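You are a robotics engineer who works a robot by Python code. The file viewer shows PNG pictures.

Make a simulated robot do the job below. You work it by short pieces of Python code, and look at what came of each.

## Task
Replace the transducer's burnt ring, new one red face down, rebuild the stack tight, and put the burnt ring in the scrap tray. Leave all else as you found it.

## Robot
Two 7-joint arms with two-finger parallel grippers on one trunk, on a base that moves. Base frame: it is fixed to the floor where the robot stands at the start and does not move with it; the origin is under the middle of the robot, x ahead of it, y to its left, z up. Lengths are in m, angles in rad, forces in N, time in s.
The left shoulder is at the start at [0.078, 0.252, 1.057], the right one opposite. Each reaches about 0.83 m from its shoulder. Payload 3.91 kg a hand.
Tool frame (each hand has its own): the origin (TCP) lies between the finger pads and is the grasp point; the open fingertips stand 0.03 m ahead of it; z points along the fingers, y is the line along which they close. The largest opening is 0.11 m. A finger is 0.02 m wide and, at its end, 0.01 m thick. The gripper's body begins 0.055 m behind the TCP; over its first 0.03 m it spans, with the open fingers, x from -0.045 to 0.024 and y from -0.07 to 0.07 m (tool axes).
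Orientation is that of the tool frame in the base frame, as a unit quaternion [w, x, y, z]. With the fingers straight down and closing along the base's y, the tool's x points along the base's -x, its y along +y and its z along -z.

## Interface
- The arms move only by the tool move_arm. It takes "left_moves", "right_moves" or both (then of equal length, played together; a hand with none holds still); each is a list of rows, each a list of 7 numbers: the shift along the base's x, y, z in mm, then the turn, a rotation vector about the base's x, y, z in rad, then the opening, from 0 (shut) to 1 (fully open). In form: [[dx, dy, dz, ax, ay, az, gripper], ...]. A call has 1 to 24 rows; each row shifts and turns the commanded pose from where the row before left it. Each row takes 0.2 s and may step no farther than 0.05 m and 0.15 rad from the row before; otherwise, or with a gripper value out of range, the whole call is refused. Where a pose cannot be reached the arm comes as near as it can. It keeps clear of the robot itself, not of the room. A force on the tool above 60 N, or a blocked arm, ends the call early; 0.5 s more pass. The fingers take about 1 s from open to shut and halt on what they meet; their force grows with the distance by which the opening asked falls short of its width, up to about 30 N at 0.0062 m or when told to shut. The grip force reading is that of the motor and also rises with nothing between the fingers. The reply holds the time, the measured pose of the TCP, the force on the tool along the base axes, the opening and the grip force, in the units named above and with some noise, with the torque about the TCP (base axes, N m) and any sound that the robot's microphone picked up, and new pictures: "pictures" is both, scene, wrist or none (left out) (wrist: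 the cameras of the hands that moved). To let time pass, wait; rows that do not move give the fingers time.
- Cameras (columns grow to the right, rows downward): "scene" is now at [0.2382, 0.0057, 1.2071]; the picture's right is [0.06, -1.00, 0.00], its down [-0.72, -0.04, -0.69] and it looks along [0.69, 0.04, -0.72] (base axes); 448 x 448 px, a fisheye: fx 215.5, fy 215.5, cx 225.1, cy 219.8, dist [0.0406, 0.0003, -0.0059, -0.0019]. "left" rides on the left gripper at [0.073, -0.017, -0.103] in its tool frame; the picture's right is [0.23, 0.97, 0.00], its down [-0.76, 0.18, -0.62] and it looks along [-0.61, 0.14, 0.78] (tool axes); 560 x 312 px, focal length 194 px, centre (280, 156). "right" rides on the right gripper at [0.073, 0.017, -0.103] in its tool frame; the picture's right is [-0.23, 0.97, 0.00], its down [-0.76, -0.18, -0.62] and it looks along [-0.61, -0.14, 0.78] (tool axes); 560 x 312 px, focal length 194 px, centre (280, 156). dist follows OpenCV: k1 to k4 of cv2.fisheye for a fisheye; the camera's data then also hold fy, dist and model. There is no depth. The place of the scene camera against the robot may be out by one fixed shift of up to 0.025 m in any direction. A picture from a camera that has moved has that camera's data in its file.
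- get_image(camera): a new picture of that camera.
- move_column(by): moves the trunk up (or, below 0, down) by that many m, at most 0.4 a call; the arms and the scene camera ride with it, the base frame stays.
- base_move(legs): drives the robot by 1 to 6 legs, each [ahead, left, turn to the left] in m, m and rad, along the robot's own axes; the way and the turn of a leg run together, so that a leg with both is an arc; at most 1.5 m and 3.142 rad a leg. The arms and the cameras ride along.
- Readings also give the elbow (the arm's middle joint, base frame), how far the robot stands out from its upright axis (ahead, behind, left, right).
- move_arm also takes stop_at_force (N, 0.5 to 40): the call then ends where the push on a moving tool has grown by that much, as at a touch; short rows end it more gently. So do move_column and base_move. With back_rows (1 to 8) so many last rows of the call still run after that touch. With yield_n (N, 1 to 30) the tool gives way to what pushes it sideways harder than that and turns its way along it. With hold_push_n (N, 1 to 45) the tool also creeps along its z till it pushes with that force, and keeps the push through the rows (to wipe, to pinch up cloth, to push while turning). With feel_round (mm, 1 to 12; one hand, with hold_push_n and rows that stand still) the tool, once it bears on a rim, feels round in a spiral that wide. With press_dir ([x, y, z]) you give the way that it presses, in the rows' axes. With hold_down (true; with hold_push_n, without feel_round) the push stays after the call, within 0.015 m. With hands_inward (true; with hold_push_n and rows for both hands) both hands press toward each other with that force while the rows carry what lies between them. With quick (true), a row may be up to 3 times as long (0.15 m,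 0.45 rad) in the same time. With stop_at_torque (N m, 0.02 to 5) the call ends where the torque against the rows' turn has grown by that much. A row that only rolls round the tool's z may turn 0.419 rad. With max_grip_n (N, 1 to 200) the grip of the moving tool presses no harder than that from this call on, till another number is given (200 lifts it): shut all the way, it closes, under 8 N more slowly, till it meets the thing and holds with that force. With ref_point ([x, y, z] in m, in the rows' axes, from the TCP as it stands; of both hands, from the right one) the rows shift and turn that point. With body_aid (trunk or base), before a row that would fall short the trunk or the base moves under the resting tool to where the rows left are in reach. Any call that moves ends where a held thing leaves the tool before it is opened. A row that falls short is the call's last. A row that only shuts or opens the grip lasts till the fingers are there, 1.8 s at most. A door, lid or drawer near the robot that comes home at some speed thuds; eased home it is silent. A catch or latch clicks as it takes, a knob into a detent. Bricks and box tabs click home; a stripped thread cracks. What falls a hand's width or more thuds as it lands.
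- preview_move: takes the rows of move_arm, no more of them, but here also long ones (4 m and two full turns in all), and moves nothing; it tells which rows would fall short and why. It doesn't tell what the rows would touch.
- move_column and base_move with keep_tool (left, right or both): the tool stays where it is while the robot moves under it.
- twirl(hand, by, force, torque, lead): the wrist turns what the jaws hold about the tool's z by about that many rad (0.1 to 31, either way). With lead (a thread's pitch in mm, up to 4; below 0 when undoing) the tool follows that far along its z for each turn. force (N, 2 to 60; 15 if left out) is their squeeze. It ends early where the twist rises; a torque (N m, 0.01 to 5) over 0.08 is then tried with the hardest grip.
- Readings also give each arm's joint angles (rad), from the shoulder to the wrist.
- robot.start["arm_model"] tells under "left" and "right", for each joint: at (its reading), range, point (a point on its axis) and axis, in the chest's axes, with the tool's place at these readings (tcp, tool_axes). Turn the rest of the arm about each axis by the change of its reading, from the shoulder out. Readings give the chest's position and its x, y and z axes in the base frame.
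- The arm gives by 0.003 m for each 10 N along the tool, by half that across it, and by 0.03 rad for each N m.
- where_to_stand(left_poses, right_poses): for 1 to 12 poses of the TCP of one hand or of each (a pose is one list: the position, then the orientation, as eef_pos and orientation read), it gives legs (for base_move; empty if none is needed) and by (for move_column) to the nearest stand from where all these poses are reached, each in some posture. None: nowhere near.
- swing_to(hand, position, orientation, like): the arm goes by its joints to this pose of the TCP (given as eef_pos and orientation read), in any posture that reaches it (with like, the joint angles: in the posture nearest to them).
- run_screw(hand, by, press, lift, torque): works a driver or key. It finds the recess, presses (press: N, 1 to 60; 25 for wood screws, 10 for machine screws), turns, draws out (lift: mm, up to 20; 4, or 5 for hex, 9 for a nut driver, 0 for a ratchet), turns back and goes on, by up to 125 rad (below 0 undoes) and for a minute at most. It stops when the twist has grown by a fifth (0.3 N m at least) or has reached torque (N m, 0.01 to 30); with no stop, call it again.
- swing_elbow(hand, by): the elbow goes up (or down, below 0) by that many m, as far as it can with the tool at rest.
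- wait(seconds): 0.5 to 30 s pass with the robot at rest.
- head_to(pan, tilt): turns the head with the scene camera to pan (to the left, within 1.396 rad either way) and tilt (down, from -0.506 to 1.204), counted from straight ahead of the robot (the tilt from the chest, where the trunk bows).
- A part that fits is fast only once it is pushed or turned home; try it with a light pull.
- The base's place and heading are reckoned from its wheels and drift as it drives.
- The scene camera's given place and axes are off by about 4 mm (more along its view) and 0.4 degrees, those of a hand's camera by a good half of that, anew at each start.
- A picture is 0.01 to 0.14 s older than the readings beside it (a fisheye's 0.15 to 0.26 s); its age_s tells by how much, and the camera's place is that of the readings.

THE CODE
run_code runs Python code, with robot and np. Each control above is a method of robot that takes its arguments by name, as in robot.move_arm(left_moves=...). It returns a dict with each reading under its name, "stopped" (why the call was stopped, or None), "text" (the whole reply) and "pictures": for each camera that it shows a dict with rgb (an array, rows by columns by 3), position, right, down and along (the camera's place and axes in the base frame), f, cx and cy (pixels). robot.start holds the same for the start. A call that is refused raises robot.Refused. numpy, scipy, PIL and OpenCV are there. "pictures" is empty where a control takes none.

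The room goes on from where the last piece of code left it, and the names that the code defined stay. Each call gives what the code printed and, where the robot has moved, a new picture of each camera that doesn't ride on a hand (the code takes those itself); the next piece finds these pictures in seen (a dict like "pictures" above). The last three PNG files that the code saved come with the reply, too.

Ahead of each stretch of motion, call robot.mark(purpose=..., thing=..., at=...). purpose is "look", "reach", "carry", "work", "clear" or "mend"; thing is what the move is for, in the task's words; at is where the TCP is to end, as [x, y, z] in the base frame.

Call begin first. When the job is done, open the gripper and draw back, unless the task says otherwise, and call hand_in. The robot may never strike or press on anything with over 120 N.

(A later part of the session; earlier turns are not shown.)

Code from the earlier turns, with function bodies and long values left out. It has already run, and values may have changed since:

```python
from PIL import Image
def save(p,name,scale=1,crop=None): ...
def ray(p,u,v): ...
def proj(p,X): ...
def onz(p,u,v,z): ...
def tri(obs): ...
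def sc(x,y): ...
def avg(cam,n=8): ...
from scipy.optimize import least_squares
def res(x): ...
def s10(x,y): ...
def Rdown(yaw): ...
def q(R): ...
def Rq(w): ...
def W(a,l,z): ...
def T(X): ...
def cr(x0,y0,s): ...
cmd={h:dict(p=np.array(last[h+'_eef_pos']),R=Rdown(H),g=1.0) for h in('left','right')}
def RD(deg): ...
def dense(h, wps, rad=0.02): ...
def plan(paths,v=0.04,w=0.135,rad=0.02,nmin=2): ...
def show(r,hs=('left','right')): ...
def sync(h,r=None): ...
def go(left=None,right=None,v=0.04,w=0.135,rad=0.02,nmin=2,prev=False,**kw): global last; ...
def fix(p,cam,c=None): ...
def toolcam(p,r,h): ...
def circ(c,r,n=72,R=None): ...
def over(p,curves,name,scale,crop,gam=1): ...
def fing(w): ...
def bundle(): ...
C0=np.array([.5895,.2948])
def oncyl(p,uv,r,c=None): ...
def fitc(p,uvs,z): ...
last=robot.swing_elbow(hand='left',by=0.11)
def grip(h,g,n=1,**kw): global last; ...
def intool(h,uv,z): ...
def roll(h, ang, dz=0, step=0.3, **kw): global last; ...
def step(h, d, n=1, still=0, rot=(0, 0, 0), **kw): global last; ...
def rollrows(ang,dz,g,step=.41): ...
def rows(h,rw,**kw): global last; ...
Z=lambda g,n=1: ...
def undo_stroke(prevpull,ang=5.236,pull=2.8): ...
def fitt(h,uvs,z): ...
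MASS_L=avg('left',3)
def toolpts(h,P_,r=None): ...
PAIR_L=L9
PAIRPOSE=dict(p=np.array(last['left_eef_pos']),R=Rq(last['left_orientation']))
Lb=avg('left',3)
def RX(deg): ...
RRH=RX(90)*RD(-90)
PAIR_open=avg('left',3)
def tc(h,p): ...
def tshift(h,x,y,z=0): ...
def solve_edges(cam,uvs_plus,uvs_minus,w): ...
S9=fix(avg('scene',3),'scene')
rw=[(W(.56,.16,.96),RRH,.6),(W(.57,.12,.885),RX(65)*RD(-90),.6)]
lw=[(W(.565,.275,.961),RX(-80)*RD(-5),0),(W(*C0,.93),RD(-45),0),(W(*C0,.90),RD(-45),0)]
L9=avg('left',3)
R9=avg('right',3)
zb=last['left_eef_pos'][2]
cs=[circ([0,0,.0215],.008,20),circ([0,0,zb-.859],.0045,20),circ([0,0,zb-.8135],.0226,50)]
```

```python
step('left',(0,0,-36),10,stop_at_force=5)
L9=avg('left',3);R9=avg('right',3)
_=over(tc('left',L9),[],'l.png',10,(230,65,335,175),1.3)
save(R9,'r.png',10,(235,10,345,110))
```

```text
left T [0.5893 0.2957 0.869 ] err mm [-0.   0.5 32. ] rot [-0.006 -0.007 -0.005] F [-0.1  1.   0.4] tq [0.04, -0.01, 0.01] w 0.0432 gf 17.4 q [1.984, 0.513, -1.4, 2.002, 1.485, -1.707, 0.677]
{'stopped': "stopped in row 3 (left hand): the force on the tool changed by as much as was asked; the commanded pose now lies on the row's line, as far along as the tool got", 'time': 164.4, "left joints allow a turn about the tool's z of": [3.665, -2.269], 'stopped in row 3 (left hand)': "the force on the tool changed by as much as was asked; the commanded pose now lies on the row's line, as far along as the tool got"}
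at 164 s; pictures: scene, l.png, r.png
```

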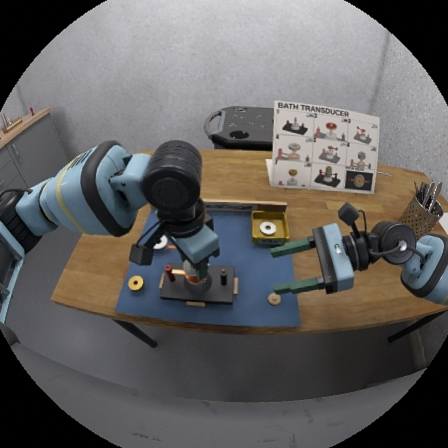

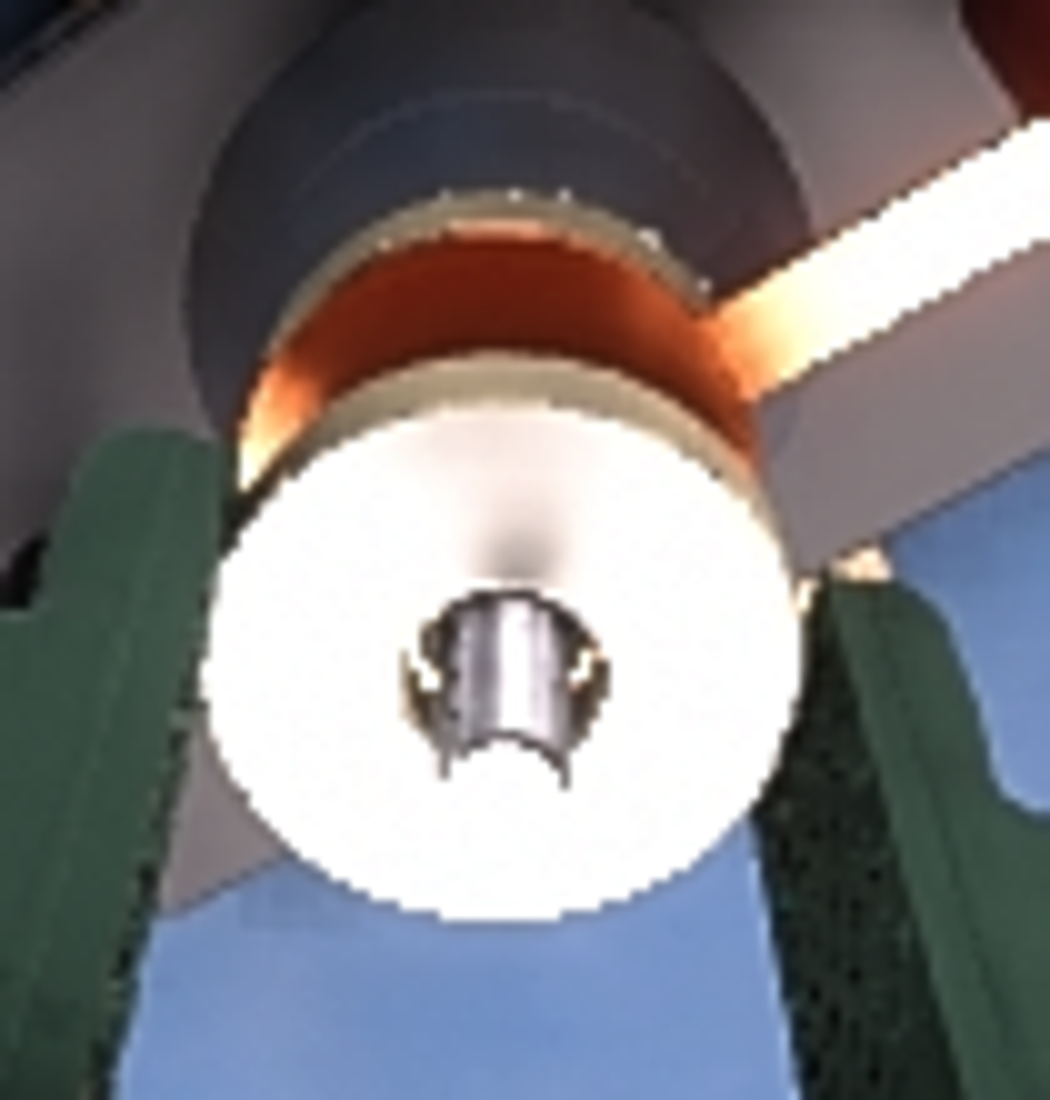

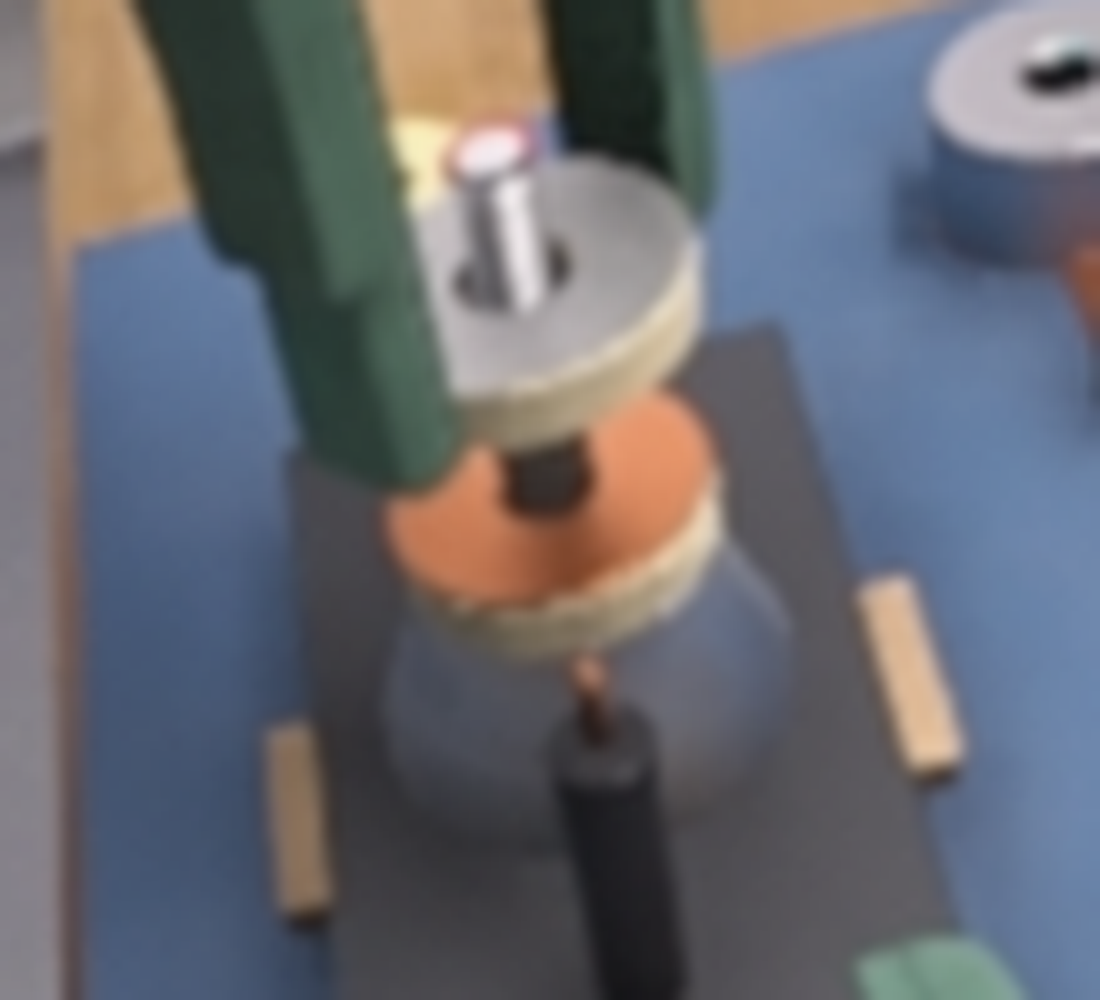

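```python
from scipy.ndimage import map_coordinates,gaussian_filter
def edgefit(h,p,z,c0,r0,arcs,sign=None,fixr=False,win=.0015,ch=None):
    t=tc(h,p);g=p['rgb'].astype(float);g=g.mean(2) if ch is None else g@np.array(ch,float)
    X=[]
    rr=np.linspace(r0-win,r0+win,41)
    for a0,a1 in arcs:
        for a in np.radians(np.arange(a0,a1,3)):
            Pp=np.c_[c0[0]+rr*np.cos(a),c0[1]+rr*np.sin(a),0*rr+z];uv=proj(t,Pp)
            v=map_coordinates(g,[uv[:,1],uv[:,0]],order=3);d=np.gradient(v);d=np.abs(d) if sign is None else d*sign
            X.append(Pp[np.argmax(d),:2])
    X=np.array(X)
    o=least_squares(lambda x:(np.linalg.norm(X-x[:2],axis=1)-(r0 if fixr else x[2]))*1e3,[*c0,r0],loss='soft_l1',f_scale=.2,x_scale=1e-3)
    return np.round(o.x*1e3,2),round(float(np.median(abs(o.fun))),2)
print('held ring top',edgefit('left',L9,.0215,(-.0005,-.0003),.0221,[(-60,30),(120,220)],-1))
print('held ring bottom near edge',intool('left',cr(230,65,10)(505,349),.029))
zb=last['left_eef_pos'][2]
print('lower ring bottom near edge',intool('left',cr(230,65,10)(503,190),zb-.8045))
print('bolt top', intool('left',cr(230,65,10)(505,735),zb-.859))
cs=[circ([-.0005,-.0003,.029],.0222,50),circ([-.0005,-.0003,zb-.859],.0042,20),circ([-.0005,-.0003,zb-.8135],.0222,50),circ([-.0005,-.0003,zb-.8045],.0222,50),circ([-.0005,-.0003,.022],.0222,50)]
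_=over(tc('left',L9),cs,'l.png',12,(240,75,325,165),1.0)
```

```text
held ring top (array([-1.03, -0.3 , 21.9 ]), 0.13)
held ring bottom near edge [ 0.021  -0.0052  0.029 ]
lower ring bottom near edge [ 0.0203 -0.0052  0.0645]
bolt top [ 0.0022 -0.0008  0.01  ]
at 164 s; pictures: l.png
```

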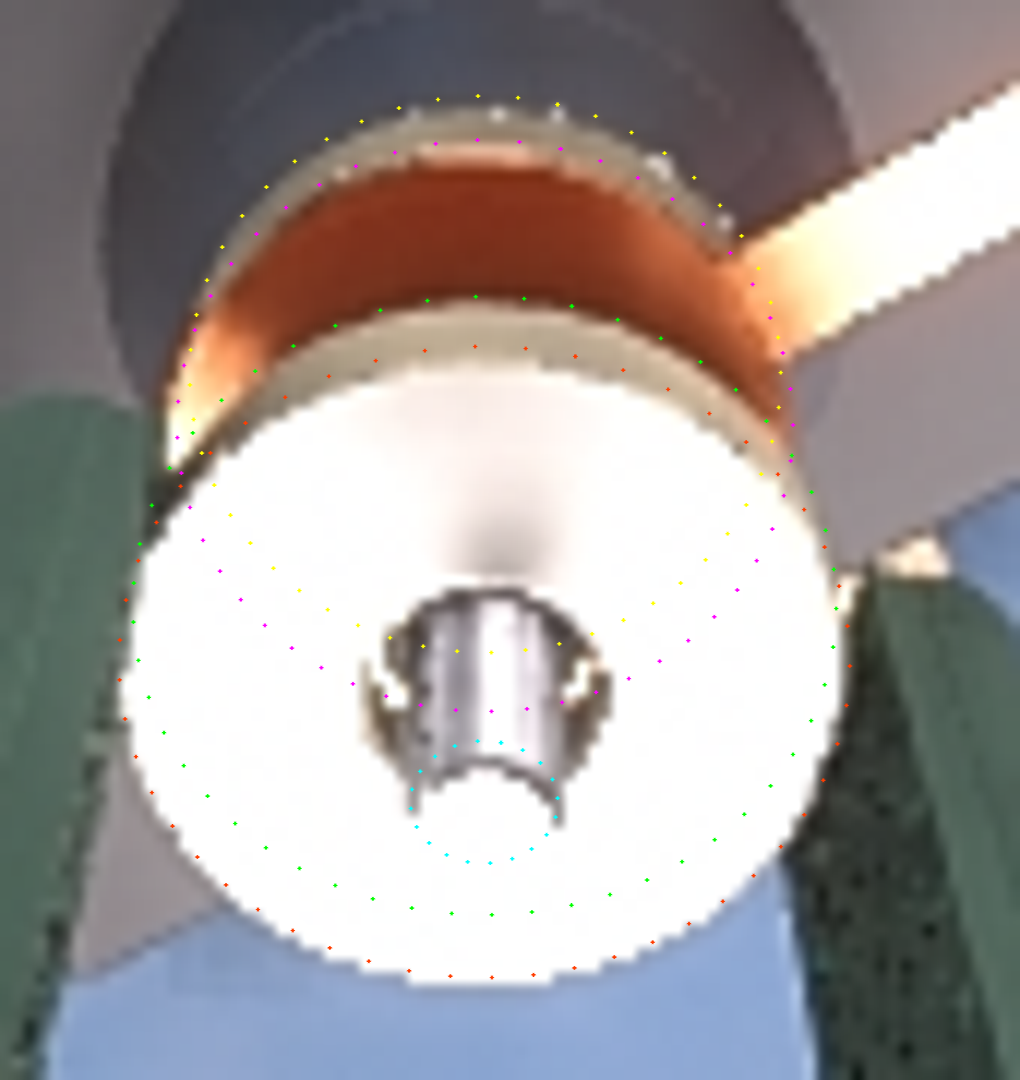

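```python
robot.mark(purpose="work",thing="new ring",at=W(*C0,.844).tolist())
rows('left',Z(0,6),hold_push_n=5,feel_round=2);sync('left')
L9=avg('left',3);R9=avg('right',3)
_=over(tc('left',L9),[],'l.png',10,(230,65,335,175),1.3)
save(R9,'r.png',10,(235,10,345,110))
```

```text
left T [0.5872 0.2946 0.8468] err mm [ -2.2  -1.1 -22.2] rot [-0.004 -0.007  0.001] F [0.1 0.4 0.9] tq [-0.06, 0.0, 0.0] w 0.0432 gf 18.1 q [1.939, 0.522, -1.419, 2.012, 1.424, -1.679, 0.677]
{'stopped': 'stopped in row 6 (left hand): it sank and bears again, or is held from two sides; the commanded pose is now the measured one', 'time': 172.4, "left joints allow a turn about the tool's z of": [3.665, -2.269], 'the left tool went since the first touch': [-0.0006, 0.0009, 0.0001], 'stopped in row 6 (left hand)': 'it sank and bears again, or is held from two sides; the commanded pose is now the measured one'}
meanF [-0.5474  1.4197  3.16  ]
at 172 s; pictures: scene, l.png, r.png
```

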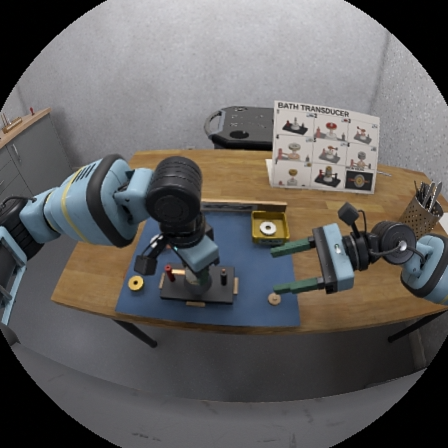

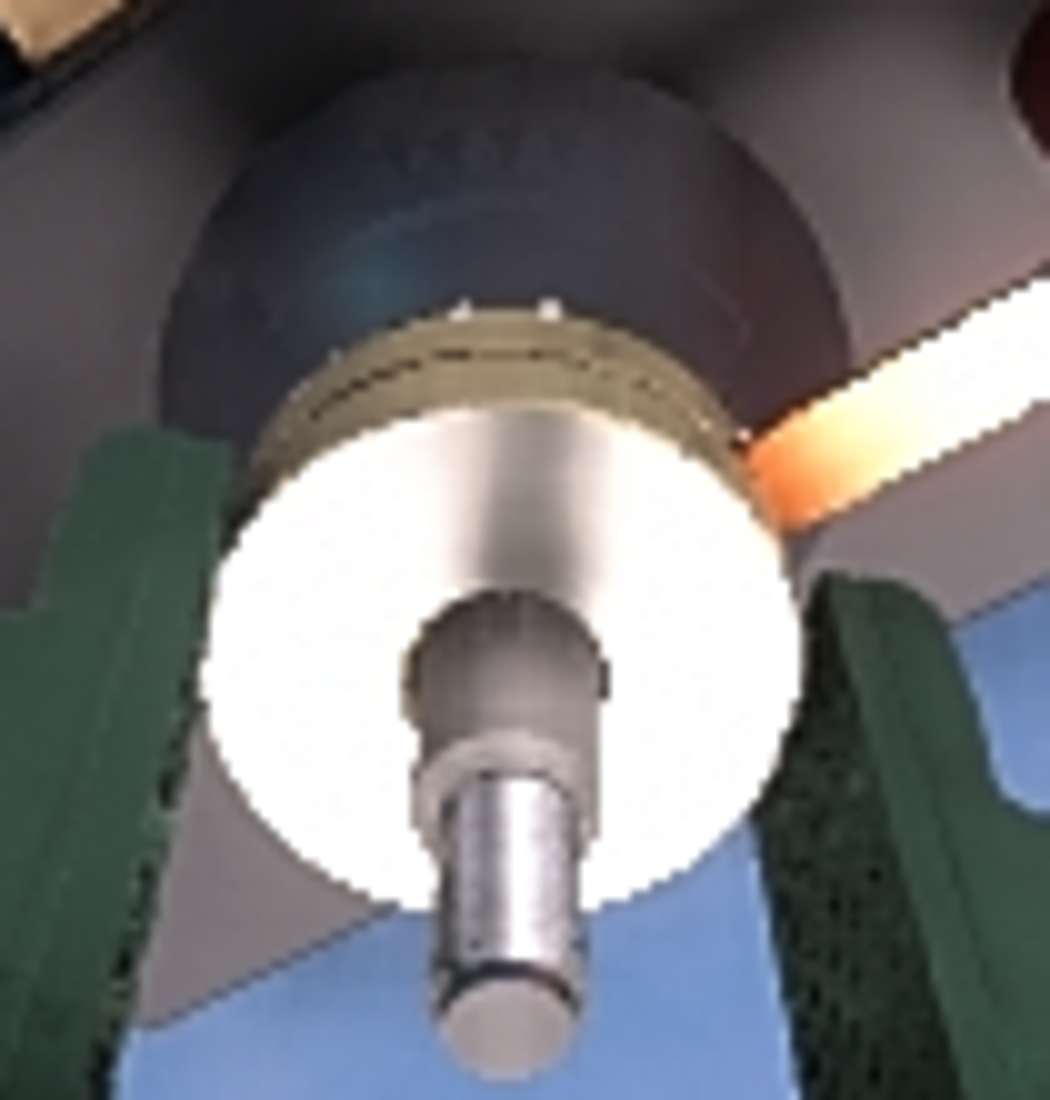

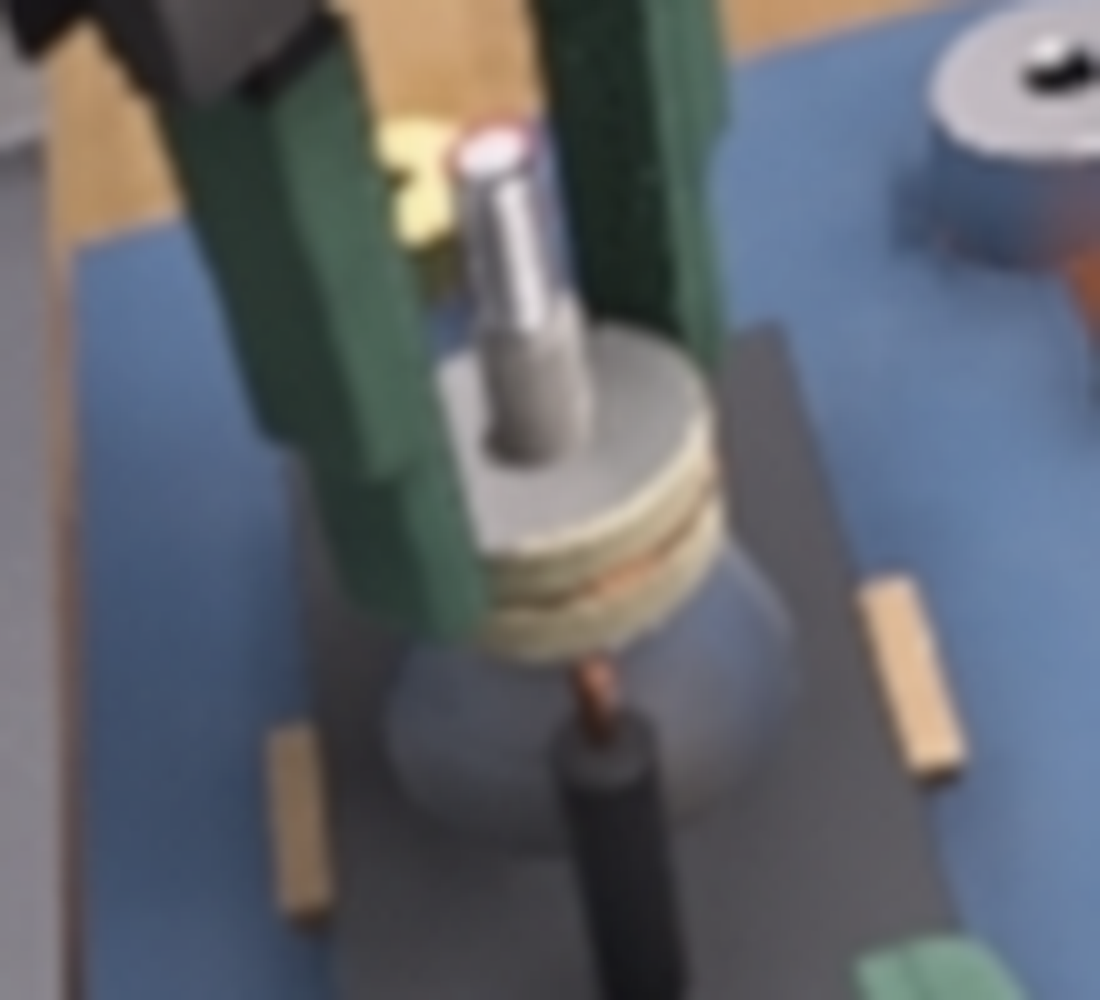

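```python
robot.mark(purpose="clear",thing="new ring",at=W(*C0,.905).tolist())
grip('left',.52)
sync('left');p=T(cmd['left']['p']);pp=T(PAIRPOSE['open']);print(pp)
robot.mark(purpose="reach",thing="back mass and electrode of the stack",at=PAIRPOSE['open'].tolist())
go([(W(p[0],p[1],.915),RD(-45),.54),(W(.68,.395,.90),RD(-45),.56),(W(pp[0],pp[1],.85),RD(-45),.56),(W(pp[0],pp[1],.80),RD(-45),.53)],rad=.02)
L9=avg('left',3);R9=avg('right',3);S9=avg('scene',3)
a=over(PAIR_open,[],None,7,(220,70,340,175));b=over(L9,[],None,7,(220,70,340,175));Image.fromarray(np.hstack([a,b])).save('l.png')
save(R9,'r.png',8,(235,0,385,110));save(L9,'l2.png',7,(0,20,170,180))
print(edgefit('left',PAIR_open,.011,(0,0),.0222,[(-60,30),(130,200)],-1),edgefit('left',MASS_L,.012,(0,0),.0222,[(-60,30),(130,200)],-1),edgefit('left',L9,.011+last['left_eef_pos'][2]-pp[2],(0,0),.0222,[(-60,30),(130,200)],-1,win=.003))
```

```text
left T [0.5866 0.2957 0.847 ] err mm [-0.6  1.2  0.2] rot [-0.002  0.    -0.   ] F [-0.   0.3 -0.5] tq [0.01, 0.03, 0.0] w 0.0574 gf 0.1 q [1.937, 0.522, -1.419, 2.016, 1.424, -1.679, 0.679]
{'stopped': None, 'time': 173.1, "left joints allow a turn about the tool's z of": [3.665, -2.269]}
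meanF [ 0.3163 -0.3794  0.1   ]
[0.6913 0.4095 0.7916]
left T [0.6915 0.4098 0.7998] err mm [ 0.1  0.3 -0.2] rot [ 0.001  0.004 -0.003] F [ 0.6  0.  -0.5] tq [-0.04, -0.01, 0.0] w 0.0574 gf 0.1 q [1.902, 0.686, -1.449, 1.677, 1.388, -1.566, 0.192]
{'stopped': None, 'time': 175.3, "left joints allow a turn about the tool's z of": [3.142, -2.793]}
(array([ 0.52,  1.1 , 22.49]), 0.16) (array([ 1.08,  0.23, 22.54]), 0.14) (array([ 0.17,  1.09, 22.74]), 0.15)
at 175 s; pictures: scene, l.png, r.png, l2.png
```

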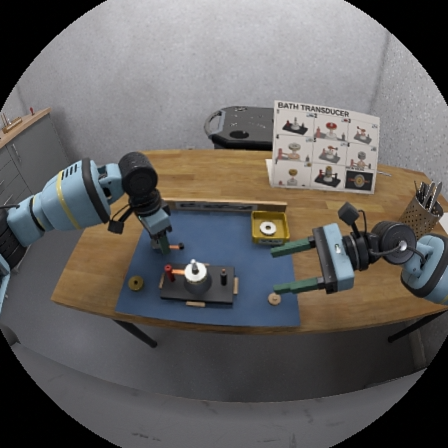

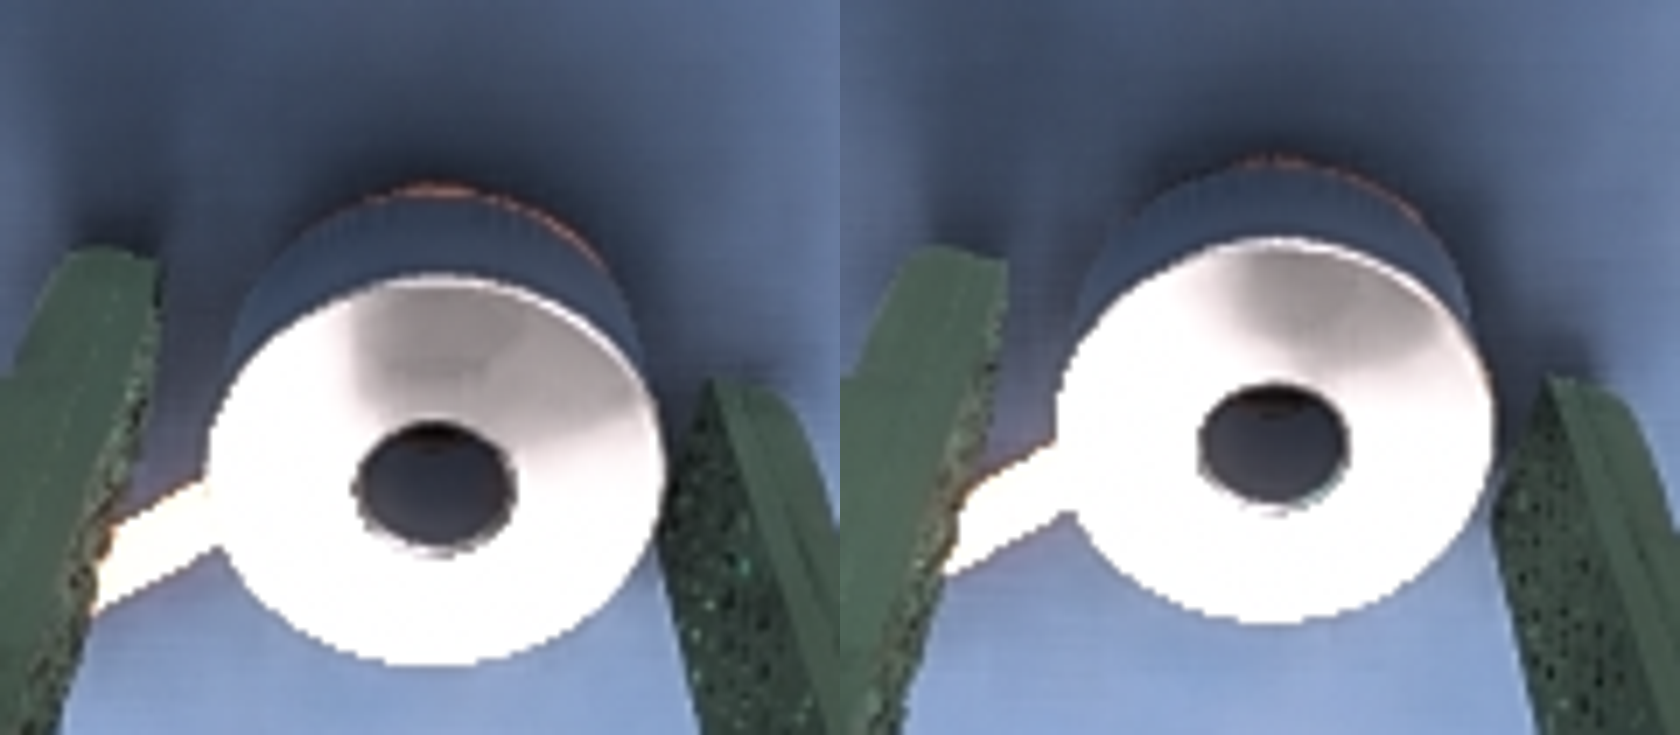

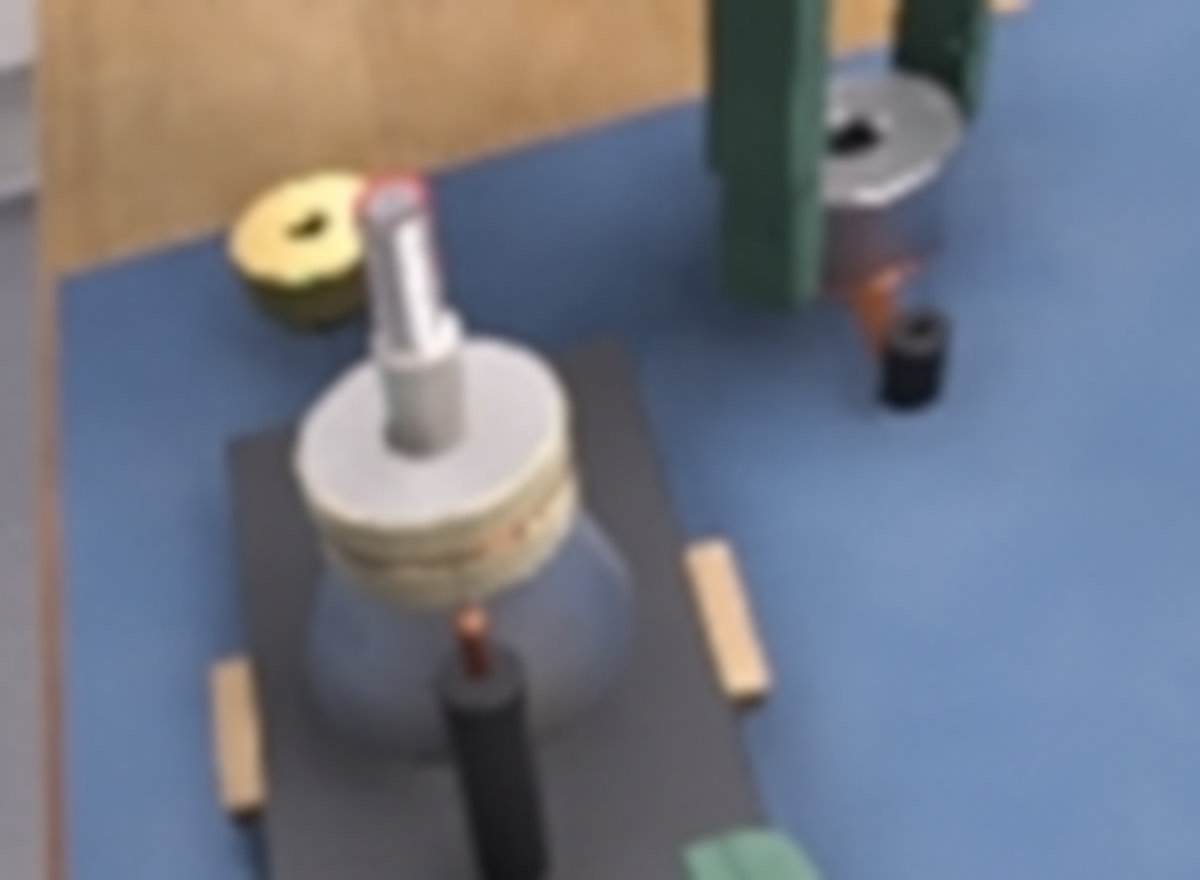

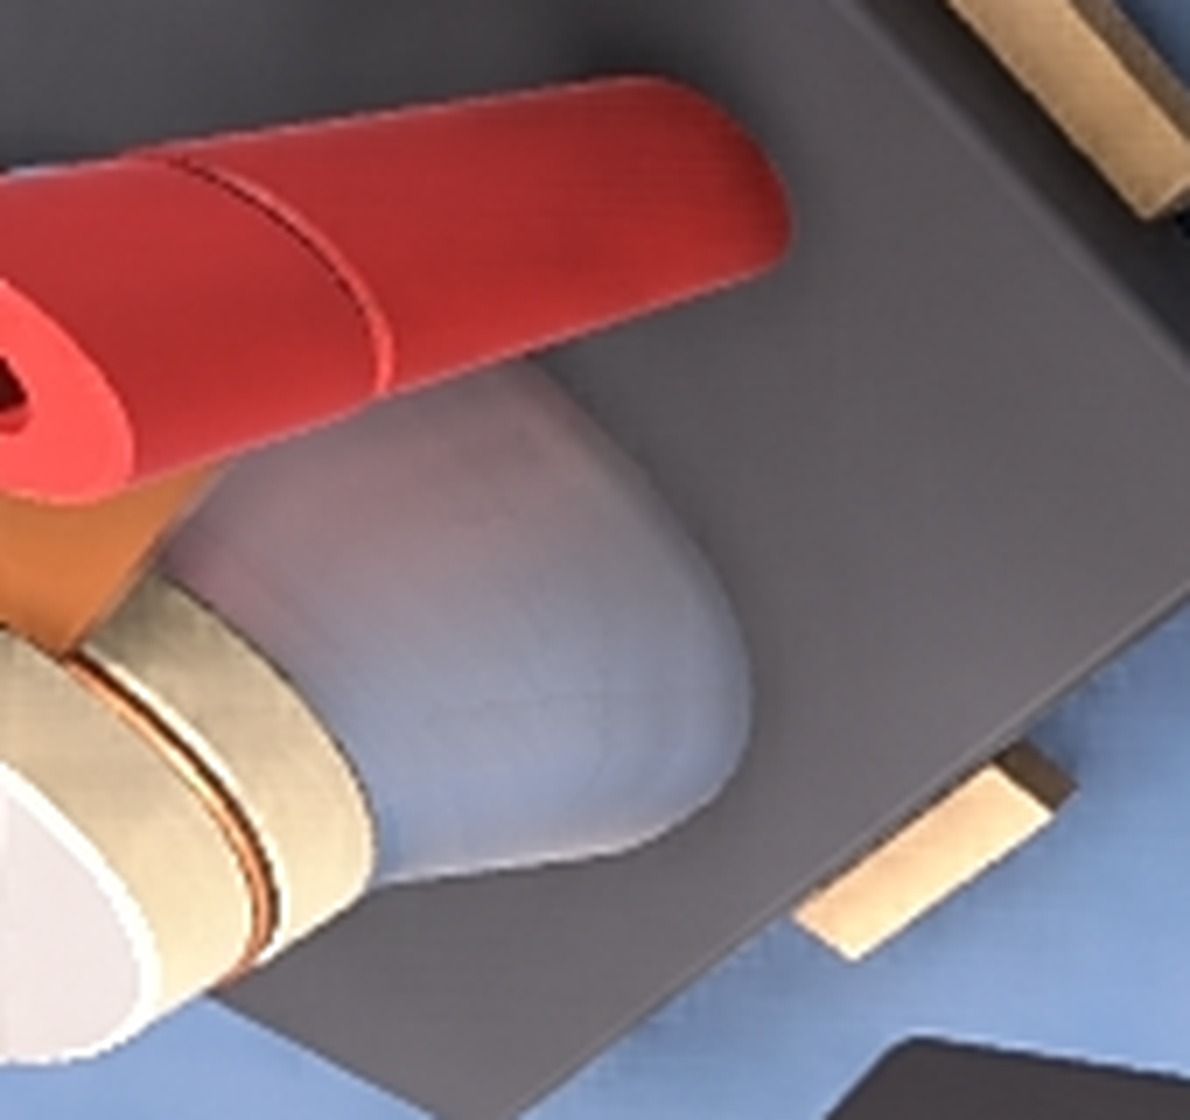

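```python
RSTACK=R9
go([(tshift('left',0,.0008,.0135),None,.5)],v=.004,stop_at_force=3)
grip('left',0,max_grip_n=28)
L9=avg('left',3);print(edgefit('left',L9,.011,(0,0),.0222,[(-60,30),(130,200)],-1))
robot.mark(purpose="carry",thing="back mass and electrode of the stack",at=W(*C0,.856).tolist())
step('left',(0,0,7),2)
L9=avg('left',3);R9=avg('right',3)
a=over(Lb,[],None,7,(220,70,340,175));b=over(L9,[],None,7,(220,70,340,175));Image.fromarray(np.hstack([a,b])).save('l.png')
a=over(RSTACK,[],None,12,(315,0,365,65),.7);b=over(R9,[],None,12,(315,0,365,65),.7);Image.fromarray(np.hstack([a,b])).save('r.png')
```

```text
left T [0.6923 0.4085 0.7914] err mm [ 0.4 -1.6  4.9] rot [-0.001  0.002 -0.003] F [-0.5  0.5  0.3] tq [0.01, 0.0, -0.01] w 0.0539 gf 0.0 q [1.888, 0.684, -1.45, 1.667, 1.377, -1.553, 0.185]
{'stopped': "stopped in row 5 (left hand): the force on the tool changed by as much as was asked; the commanded pose now lies on the row's line, as far along as the tool got", 'time': 176.7, "left joints allow a turn about the tool's z of": [3.142, -2.793], 'stopped in row 5 (left hand)': "the force on the tool changed by as much as was asked; the commanded pose now lies on the row's line, as far along as the tool got"}
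left T [0.6922 0.409  0.7916] err mm [-0.1  0.5  0.2] rot [ 0.002 -0.    -0.   ] F [-0.6  0.3 -0.3] tq [-0.03, -0.03, -0.02] w 0.0446 gf 30.0 q [1.888, 0.686, -1.45, 1.67, 1.374, -1.553, 0.185]
{'stopped': None, 'time': 177.8, "left joints allow a turn about the tool's z of": [3.142, -2.793]}
meanF [ 0.0507 -0.5945  0.11  ]
(array([ 0.82,  0.37, 22.56]), 0.2)
left T [0.6925 0.4108 0.7991] err mm [0.2 2.3 0.7] rot [0. 0. 0.] F [-0.1  0.3 -2. ] tq [0.02, 0.02, -0.01] w 0.0446 gf 29.9 q [1.897, 0.689, -1.442, 1.674, 1.384, -1.567, 0.185]
{'stopped': None, 'time': 178.8, "left joints allow a turn about the tool's z of": [3.142, -2.793]}
at 179 s; pictures: scene, l.png, r.png
```

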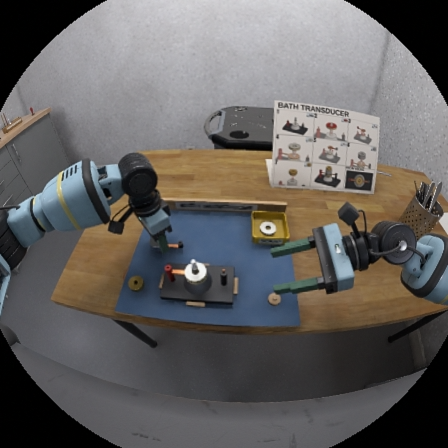

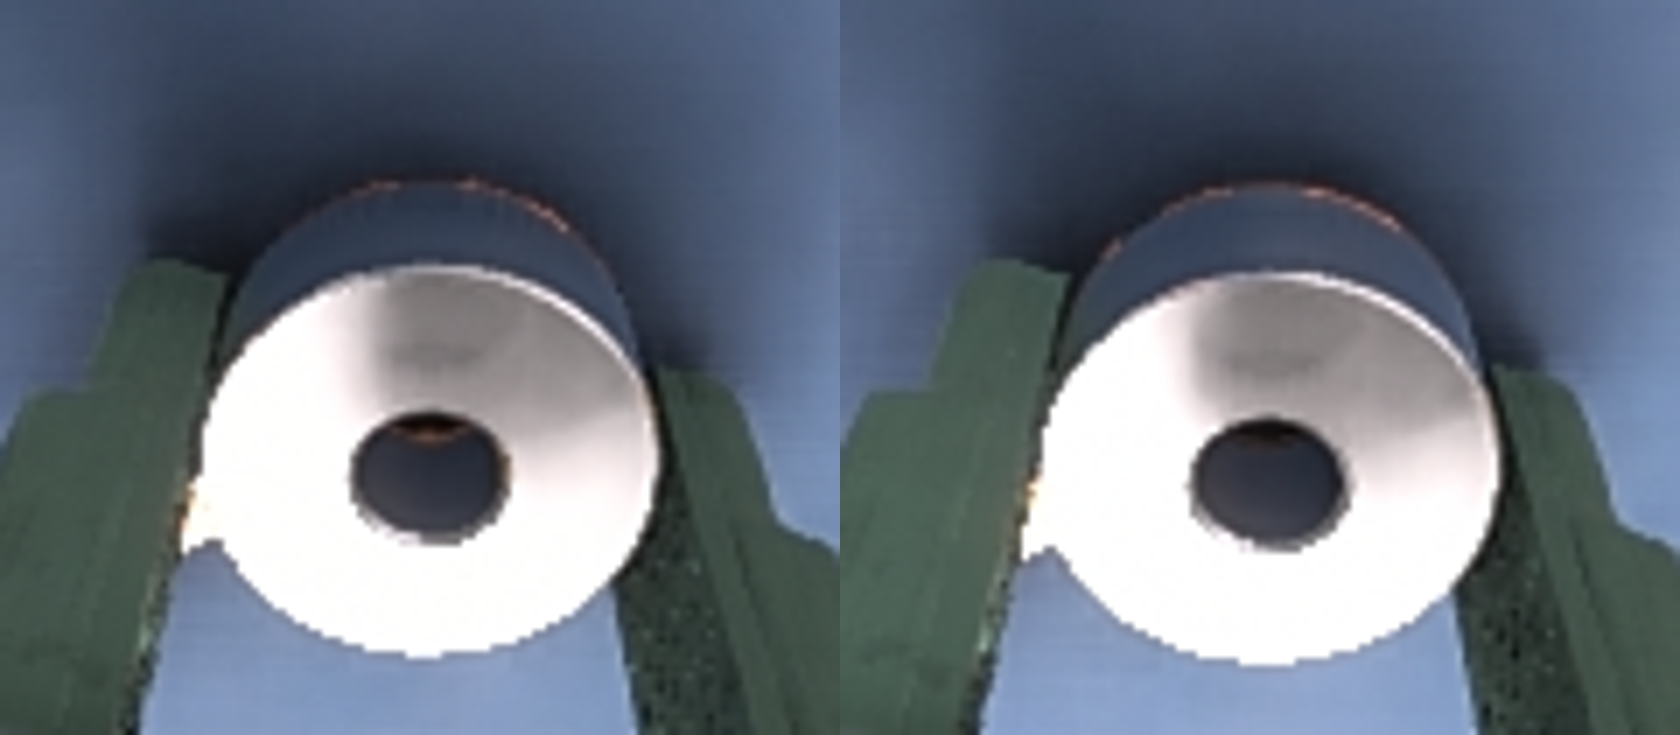

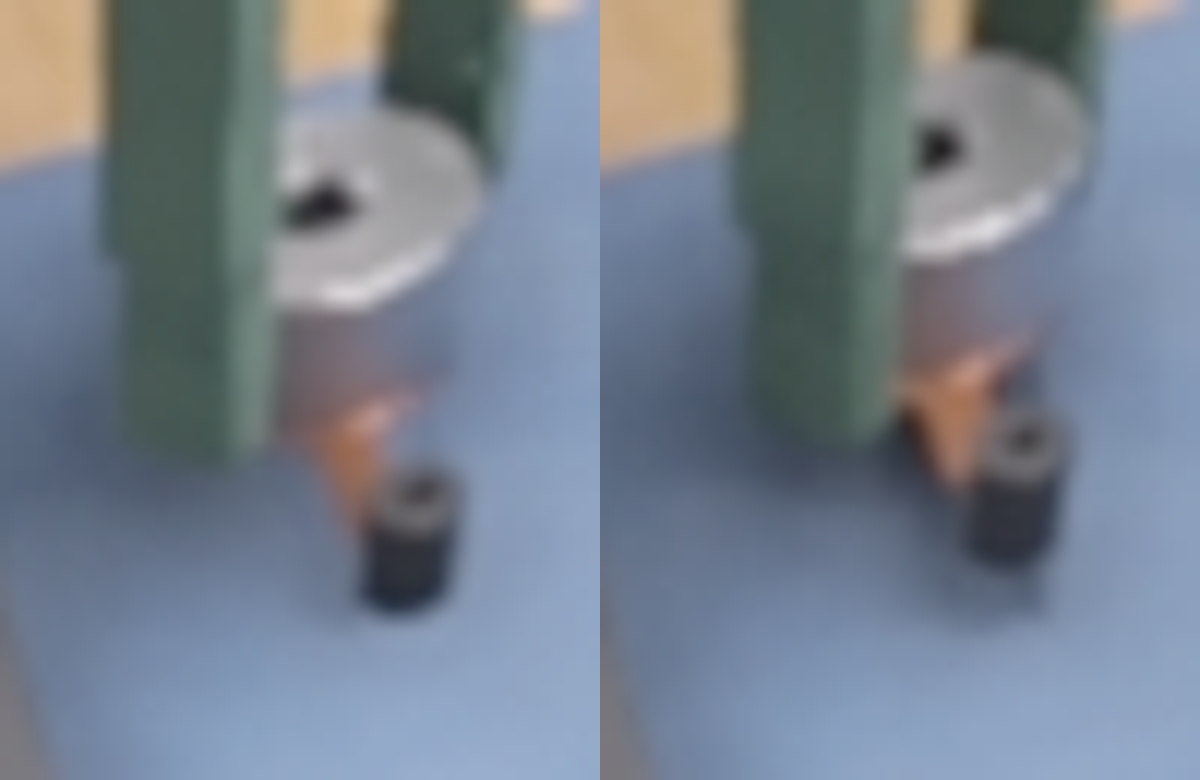

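```python
Rp=RD(-45.15);p=T(cmd['left']['p']);tg=T(W(*C0,.9)-Rp.apply([.0007,.0003,0]))
go([(W(p[0],p[1],.86),Rp,0),(W(.675,.39,.917),Rp,0),(W(tg[0],tg[1],.92),Rp,0),(W(tg[0],tg[1],.899),Rp,0)],v=.03,rad=.025)
L9=avg('left',3);R9=avg('right',3);S9=avg('scene',3)
zb=last['left_eef_pos'][2]
print(edgefit('left',L9,.011,(0,0),.0222,[(-60,30),(130,200)],-1),edgefit('left',L9,zb-.8215,(0,0),.0222,[(-100,70)],-1))
cs=[circ([.0008,.0003,zb-.8215],.0222,50),circ([.0008,.0003,zb-.8045],.0222,50)]
_=over(tc('left',L9),cs,'l.png',8,(210,45,350,175),.8)
save(R9,'r.png',10,(235,0,345,110));save(S9,'s.png',12,(160,220,245,300))
```

```text
left T [0.5907 0.2967 0.9005] err mm [0.9 2.6 1.5] rot [0.    0.002 0.   ] F [ 0.1 -0.4 -2.6] tq [0.03, 0.01, -0.01] w 0.0446 gf 29.5 q [2.047, 0.506, -1.372, 1.991, 1.56, -1.747, 0.689]
{'stopped': None, 'time': 181.5, "left joints allow a turn about the tool's z of": [3.665, -2.269]}
(array([ 0.78,  0.31, 22.6 ]), 0.14) (array([-2.04, -0.44, 23.23]), 0.45)
at 181 s; pictures: scene, l.png, r.png, s.png
```

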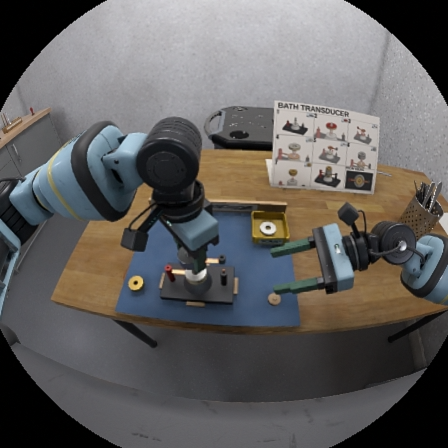

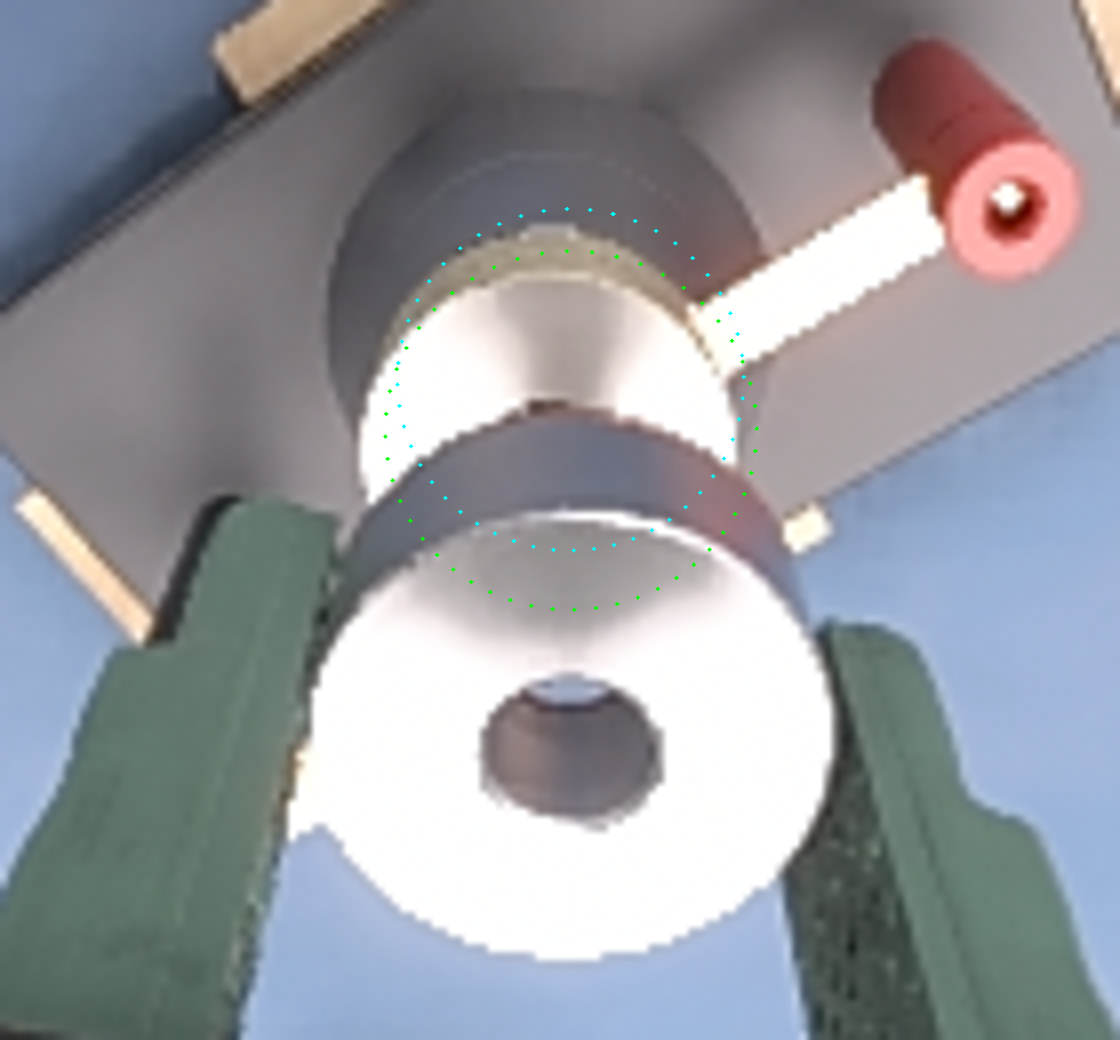

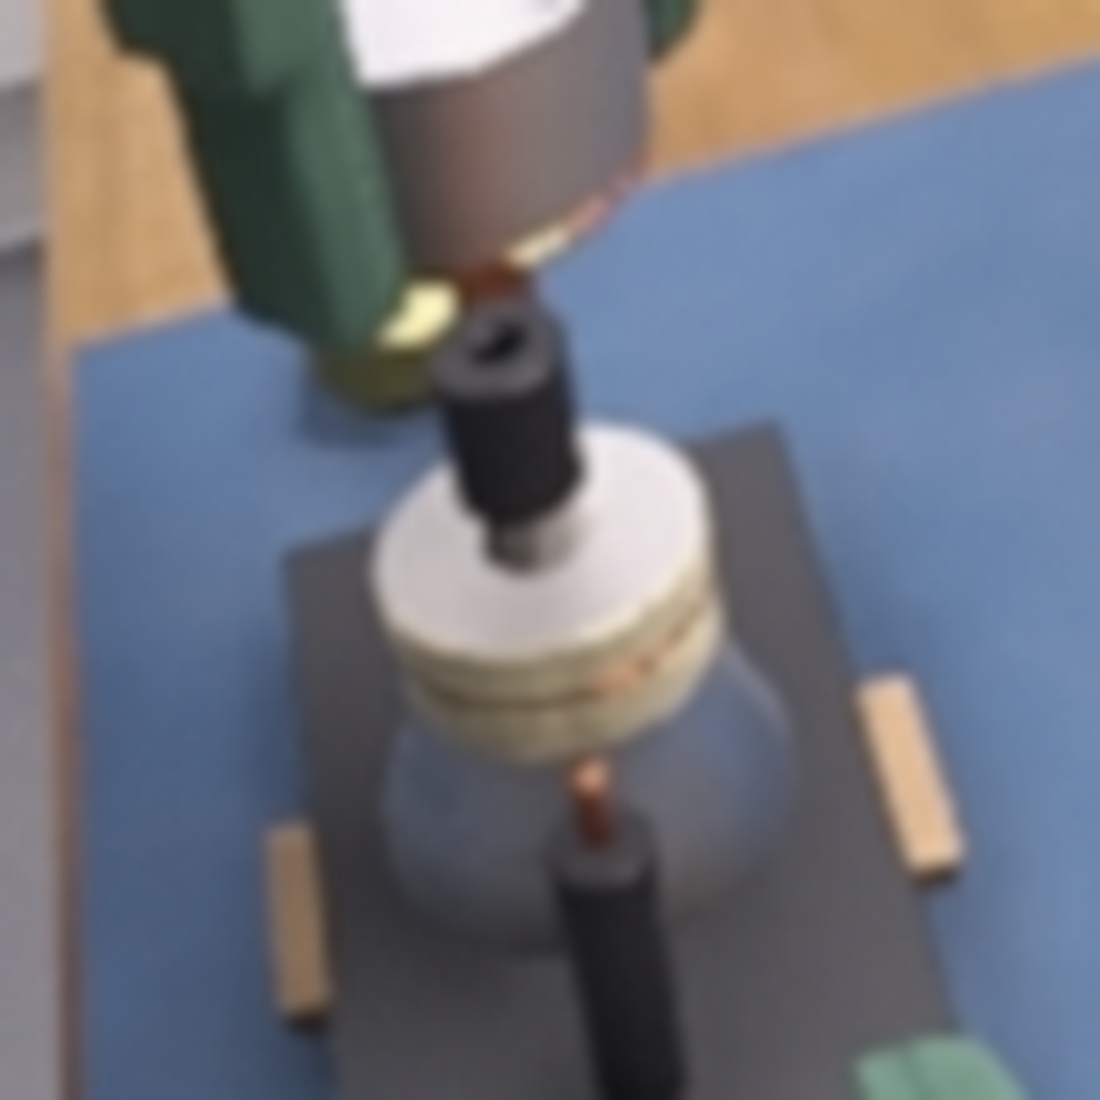

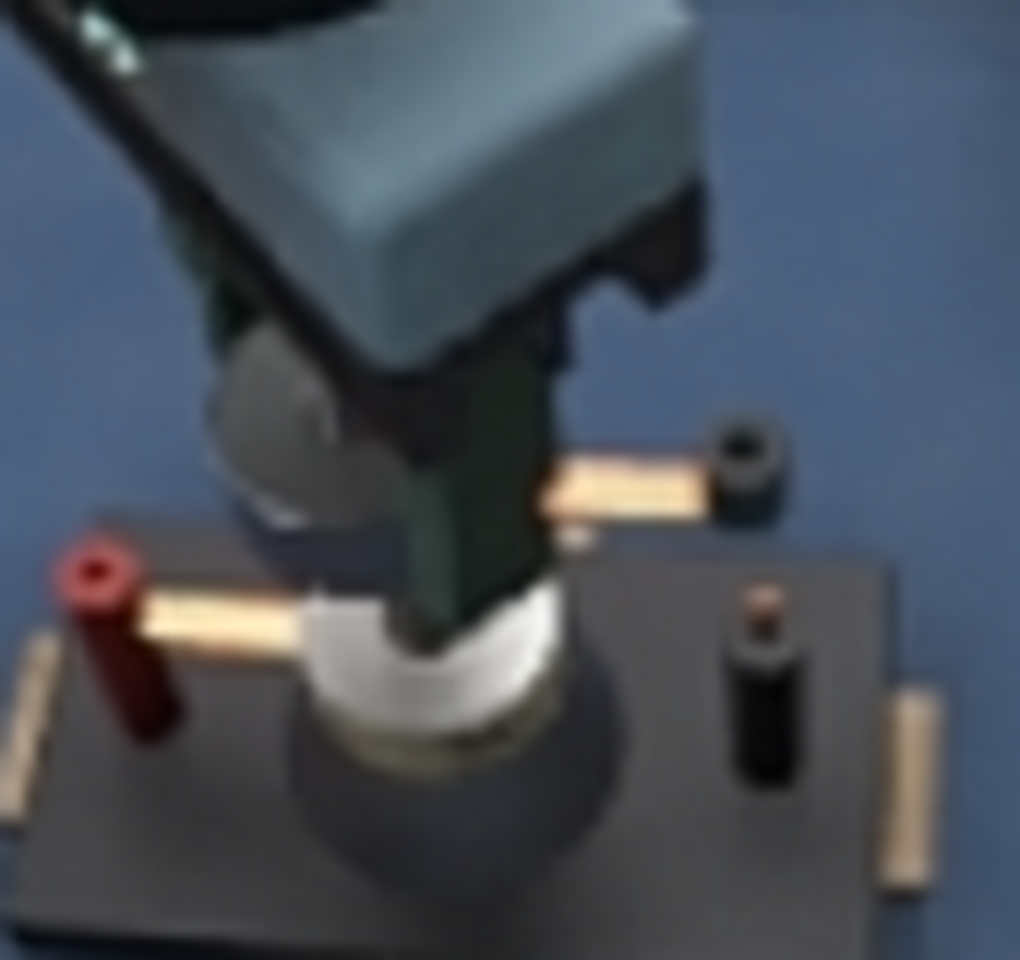

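```python
def stackfit(p,zb,c0):
    c=np.array(c0,float)
    for i in range(2):
        x,e=edgefit('left',p,zb-.822,c,.0220,[(-115,85)],-1,win=.002);c=x[:2]/1e3
    x2,e2=edgefit('left',p,zb-.822,c,.0220,[(-115,85)],-1,win=.002,fixr=True)
    return x,e,x2,e2
print(stackfit(L9,zb,(-.002,-.002)));print('ref',stackfit(PAIR_L,.904,(0,0)))
# red sleeve top and plate as further references
print('red now',intool('left',cr(210,45,8)(1011,209),zb-.8268),'ref',intool('left',cr(215,35,8)(990,257),.904-.8268))
print('expected',Rp.inv().apply(W(0,.0582,0)))
```

```text
(array([-2.16, -1.74, 22.55]), 0.15, array([-1.52, -1.97, 22.  ]), 0.23)
ref (array([-0.08, -0.16, 22.57]), 0.08, array([ 0.59, -0.41, 22.  ]), 0.17)
red now [0.0386 0.0393 0.0737] ref [0.0414 0.0411 0.0772]
expected [ 0.0413  0.041  -0.    ]
at 181 s; pictures: none, as the robot has not moved
```

```python
go([(tshift('left',-.0027,-.002,.005),None,0),(tshift('left',-.0027,-.002,.027),None,0)],v=.005,rad=.002,stop_at_force=3)
def look_pair():
    global L9,R9,S9
    L9=avg('left',3);R9=avg('right',3);S9=avg('scene',3)
    zb=last['left_eef_pos'][2]
    print(edgefit('left',L9,.011,(0,0),.0222,[(-60,30),(130,200)],-1),edgefit('left',L9,zb-.822,(0,0),.0225,[(-75,45)],-1,fixr=True))
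    cs=[circ([.0004,.0003,zb-.822],.0225,50),circ([.0004,.0003,zb-.859],.0042,20)]
    _=over(tc('left',L9),cs,'l.png',8,(210,45,350,175),1)
    save(R9,'r.png',10,(235,0,345,110));save(S9,'s.png',12,(160,220,245,300))
look_pair()
```

```text
left T [0.5898 0.2938 0.8719] err mm [-0.4  3.  -0.1] rot [ 0.004 -0.001  0.002] F [-0.4 -0.8 -2.2] tq [-0.01, 0.02, 0.0] w 0.0446 gf 30.1 q [2.0, 0.499, -1.405, 1.99, 1.499, -1.714, 0.686]
{'stopped': None, 'time': 183.5, "left joints allow a turn about the tool's z of": [3.665, -2.269]}
(array([ 0.79,  0.33, 22.6 ]), 0.14) (array([ 1.31,  0.3 , 22.5 ]), 0.16)
at 184 s; pictures: scene, l.png, r.png, s.png
```

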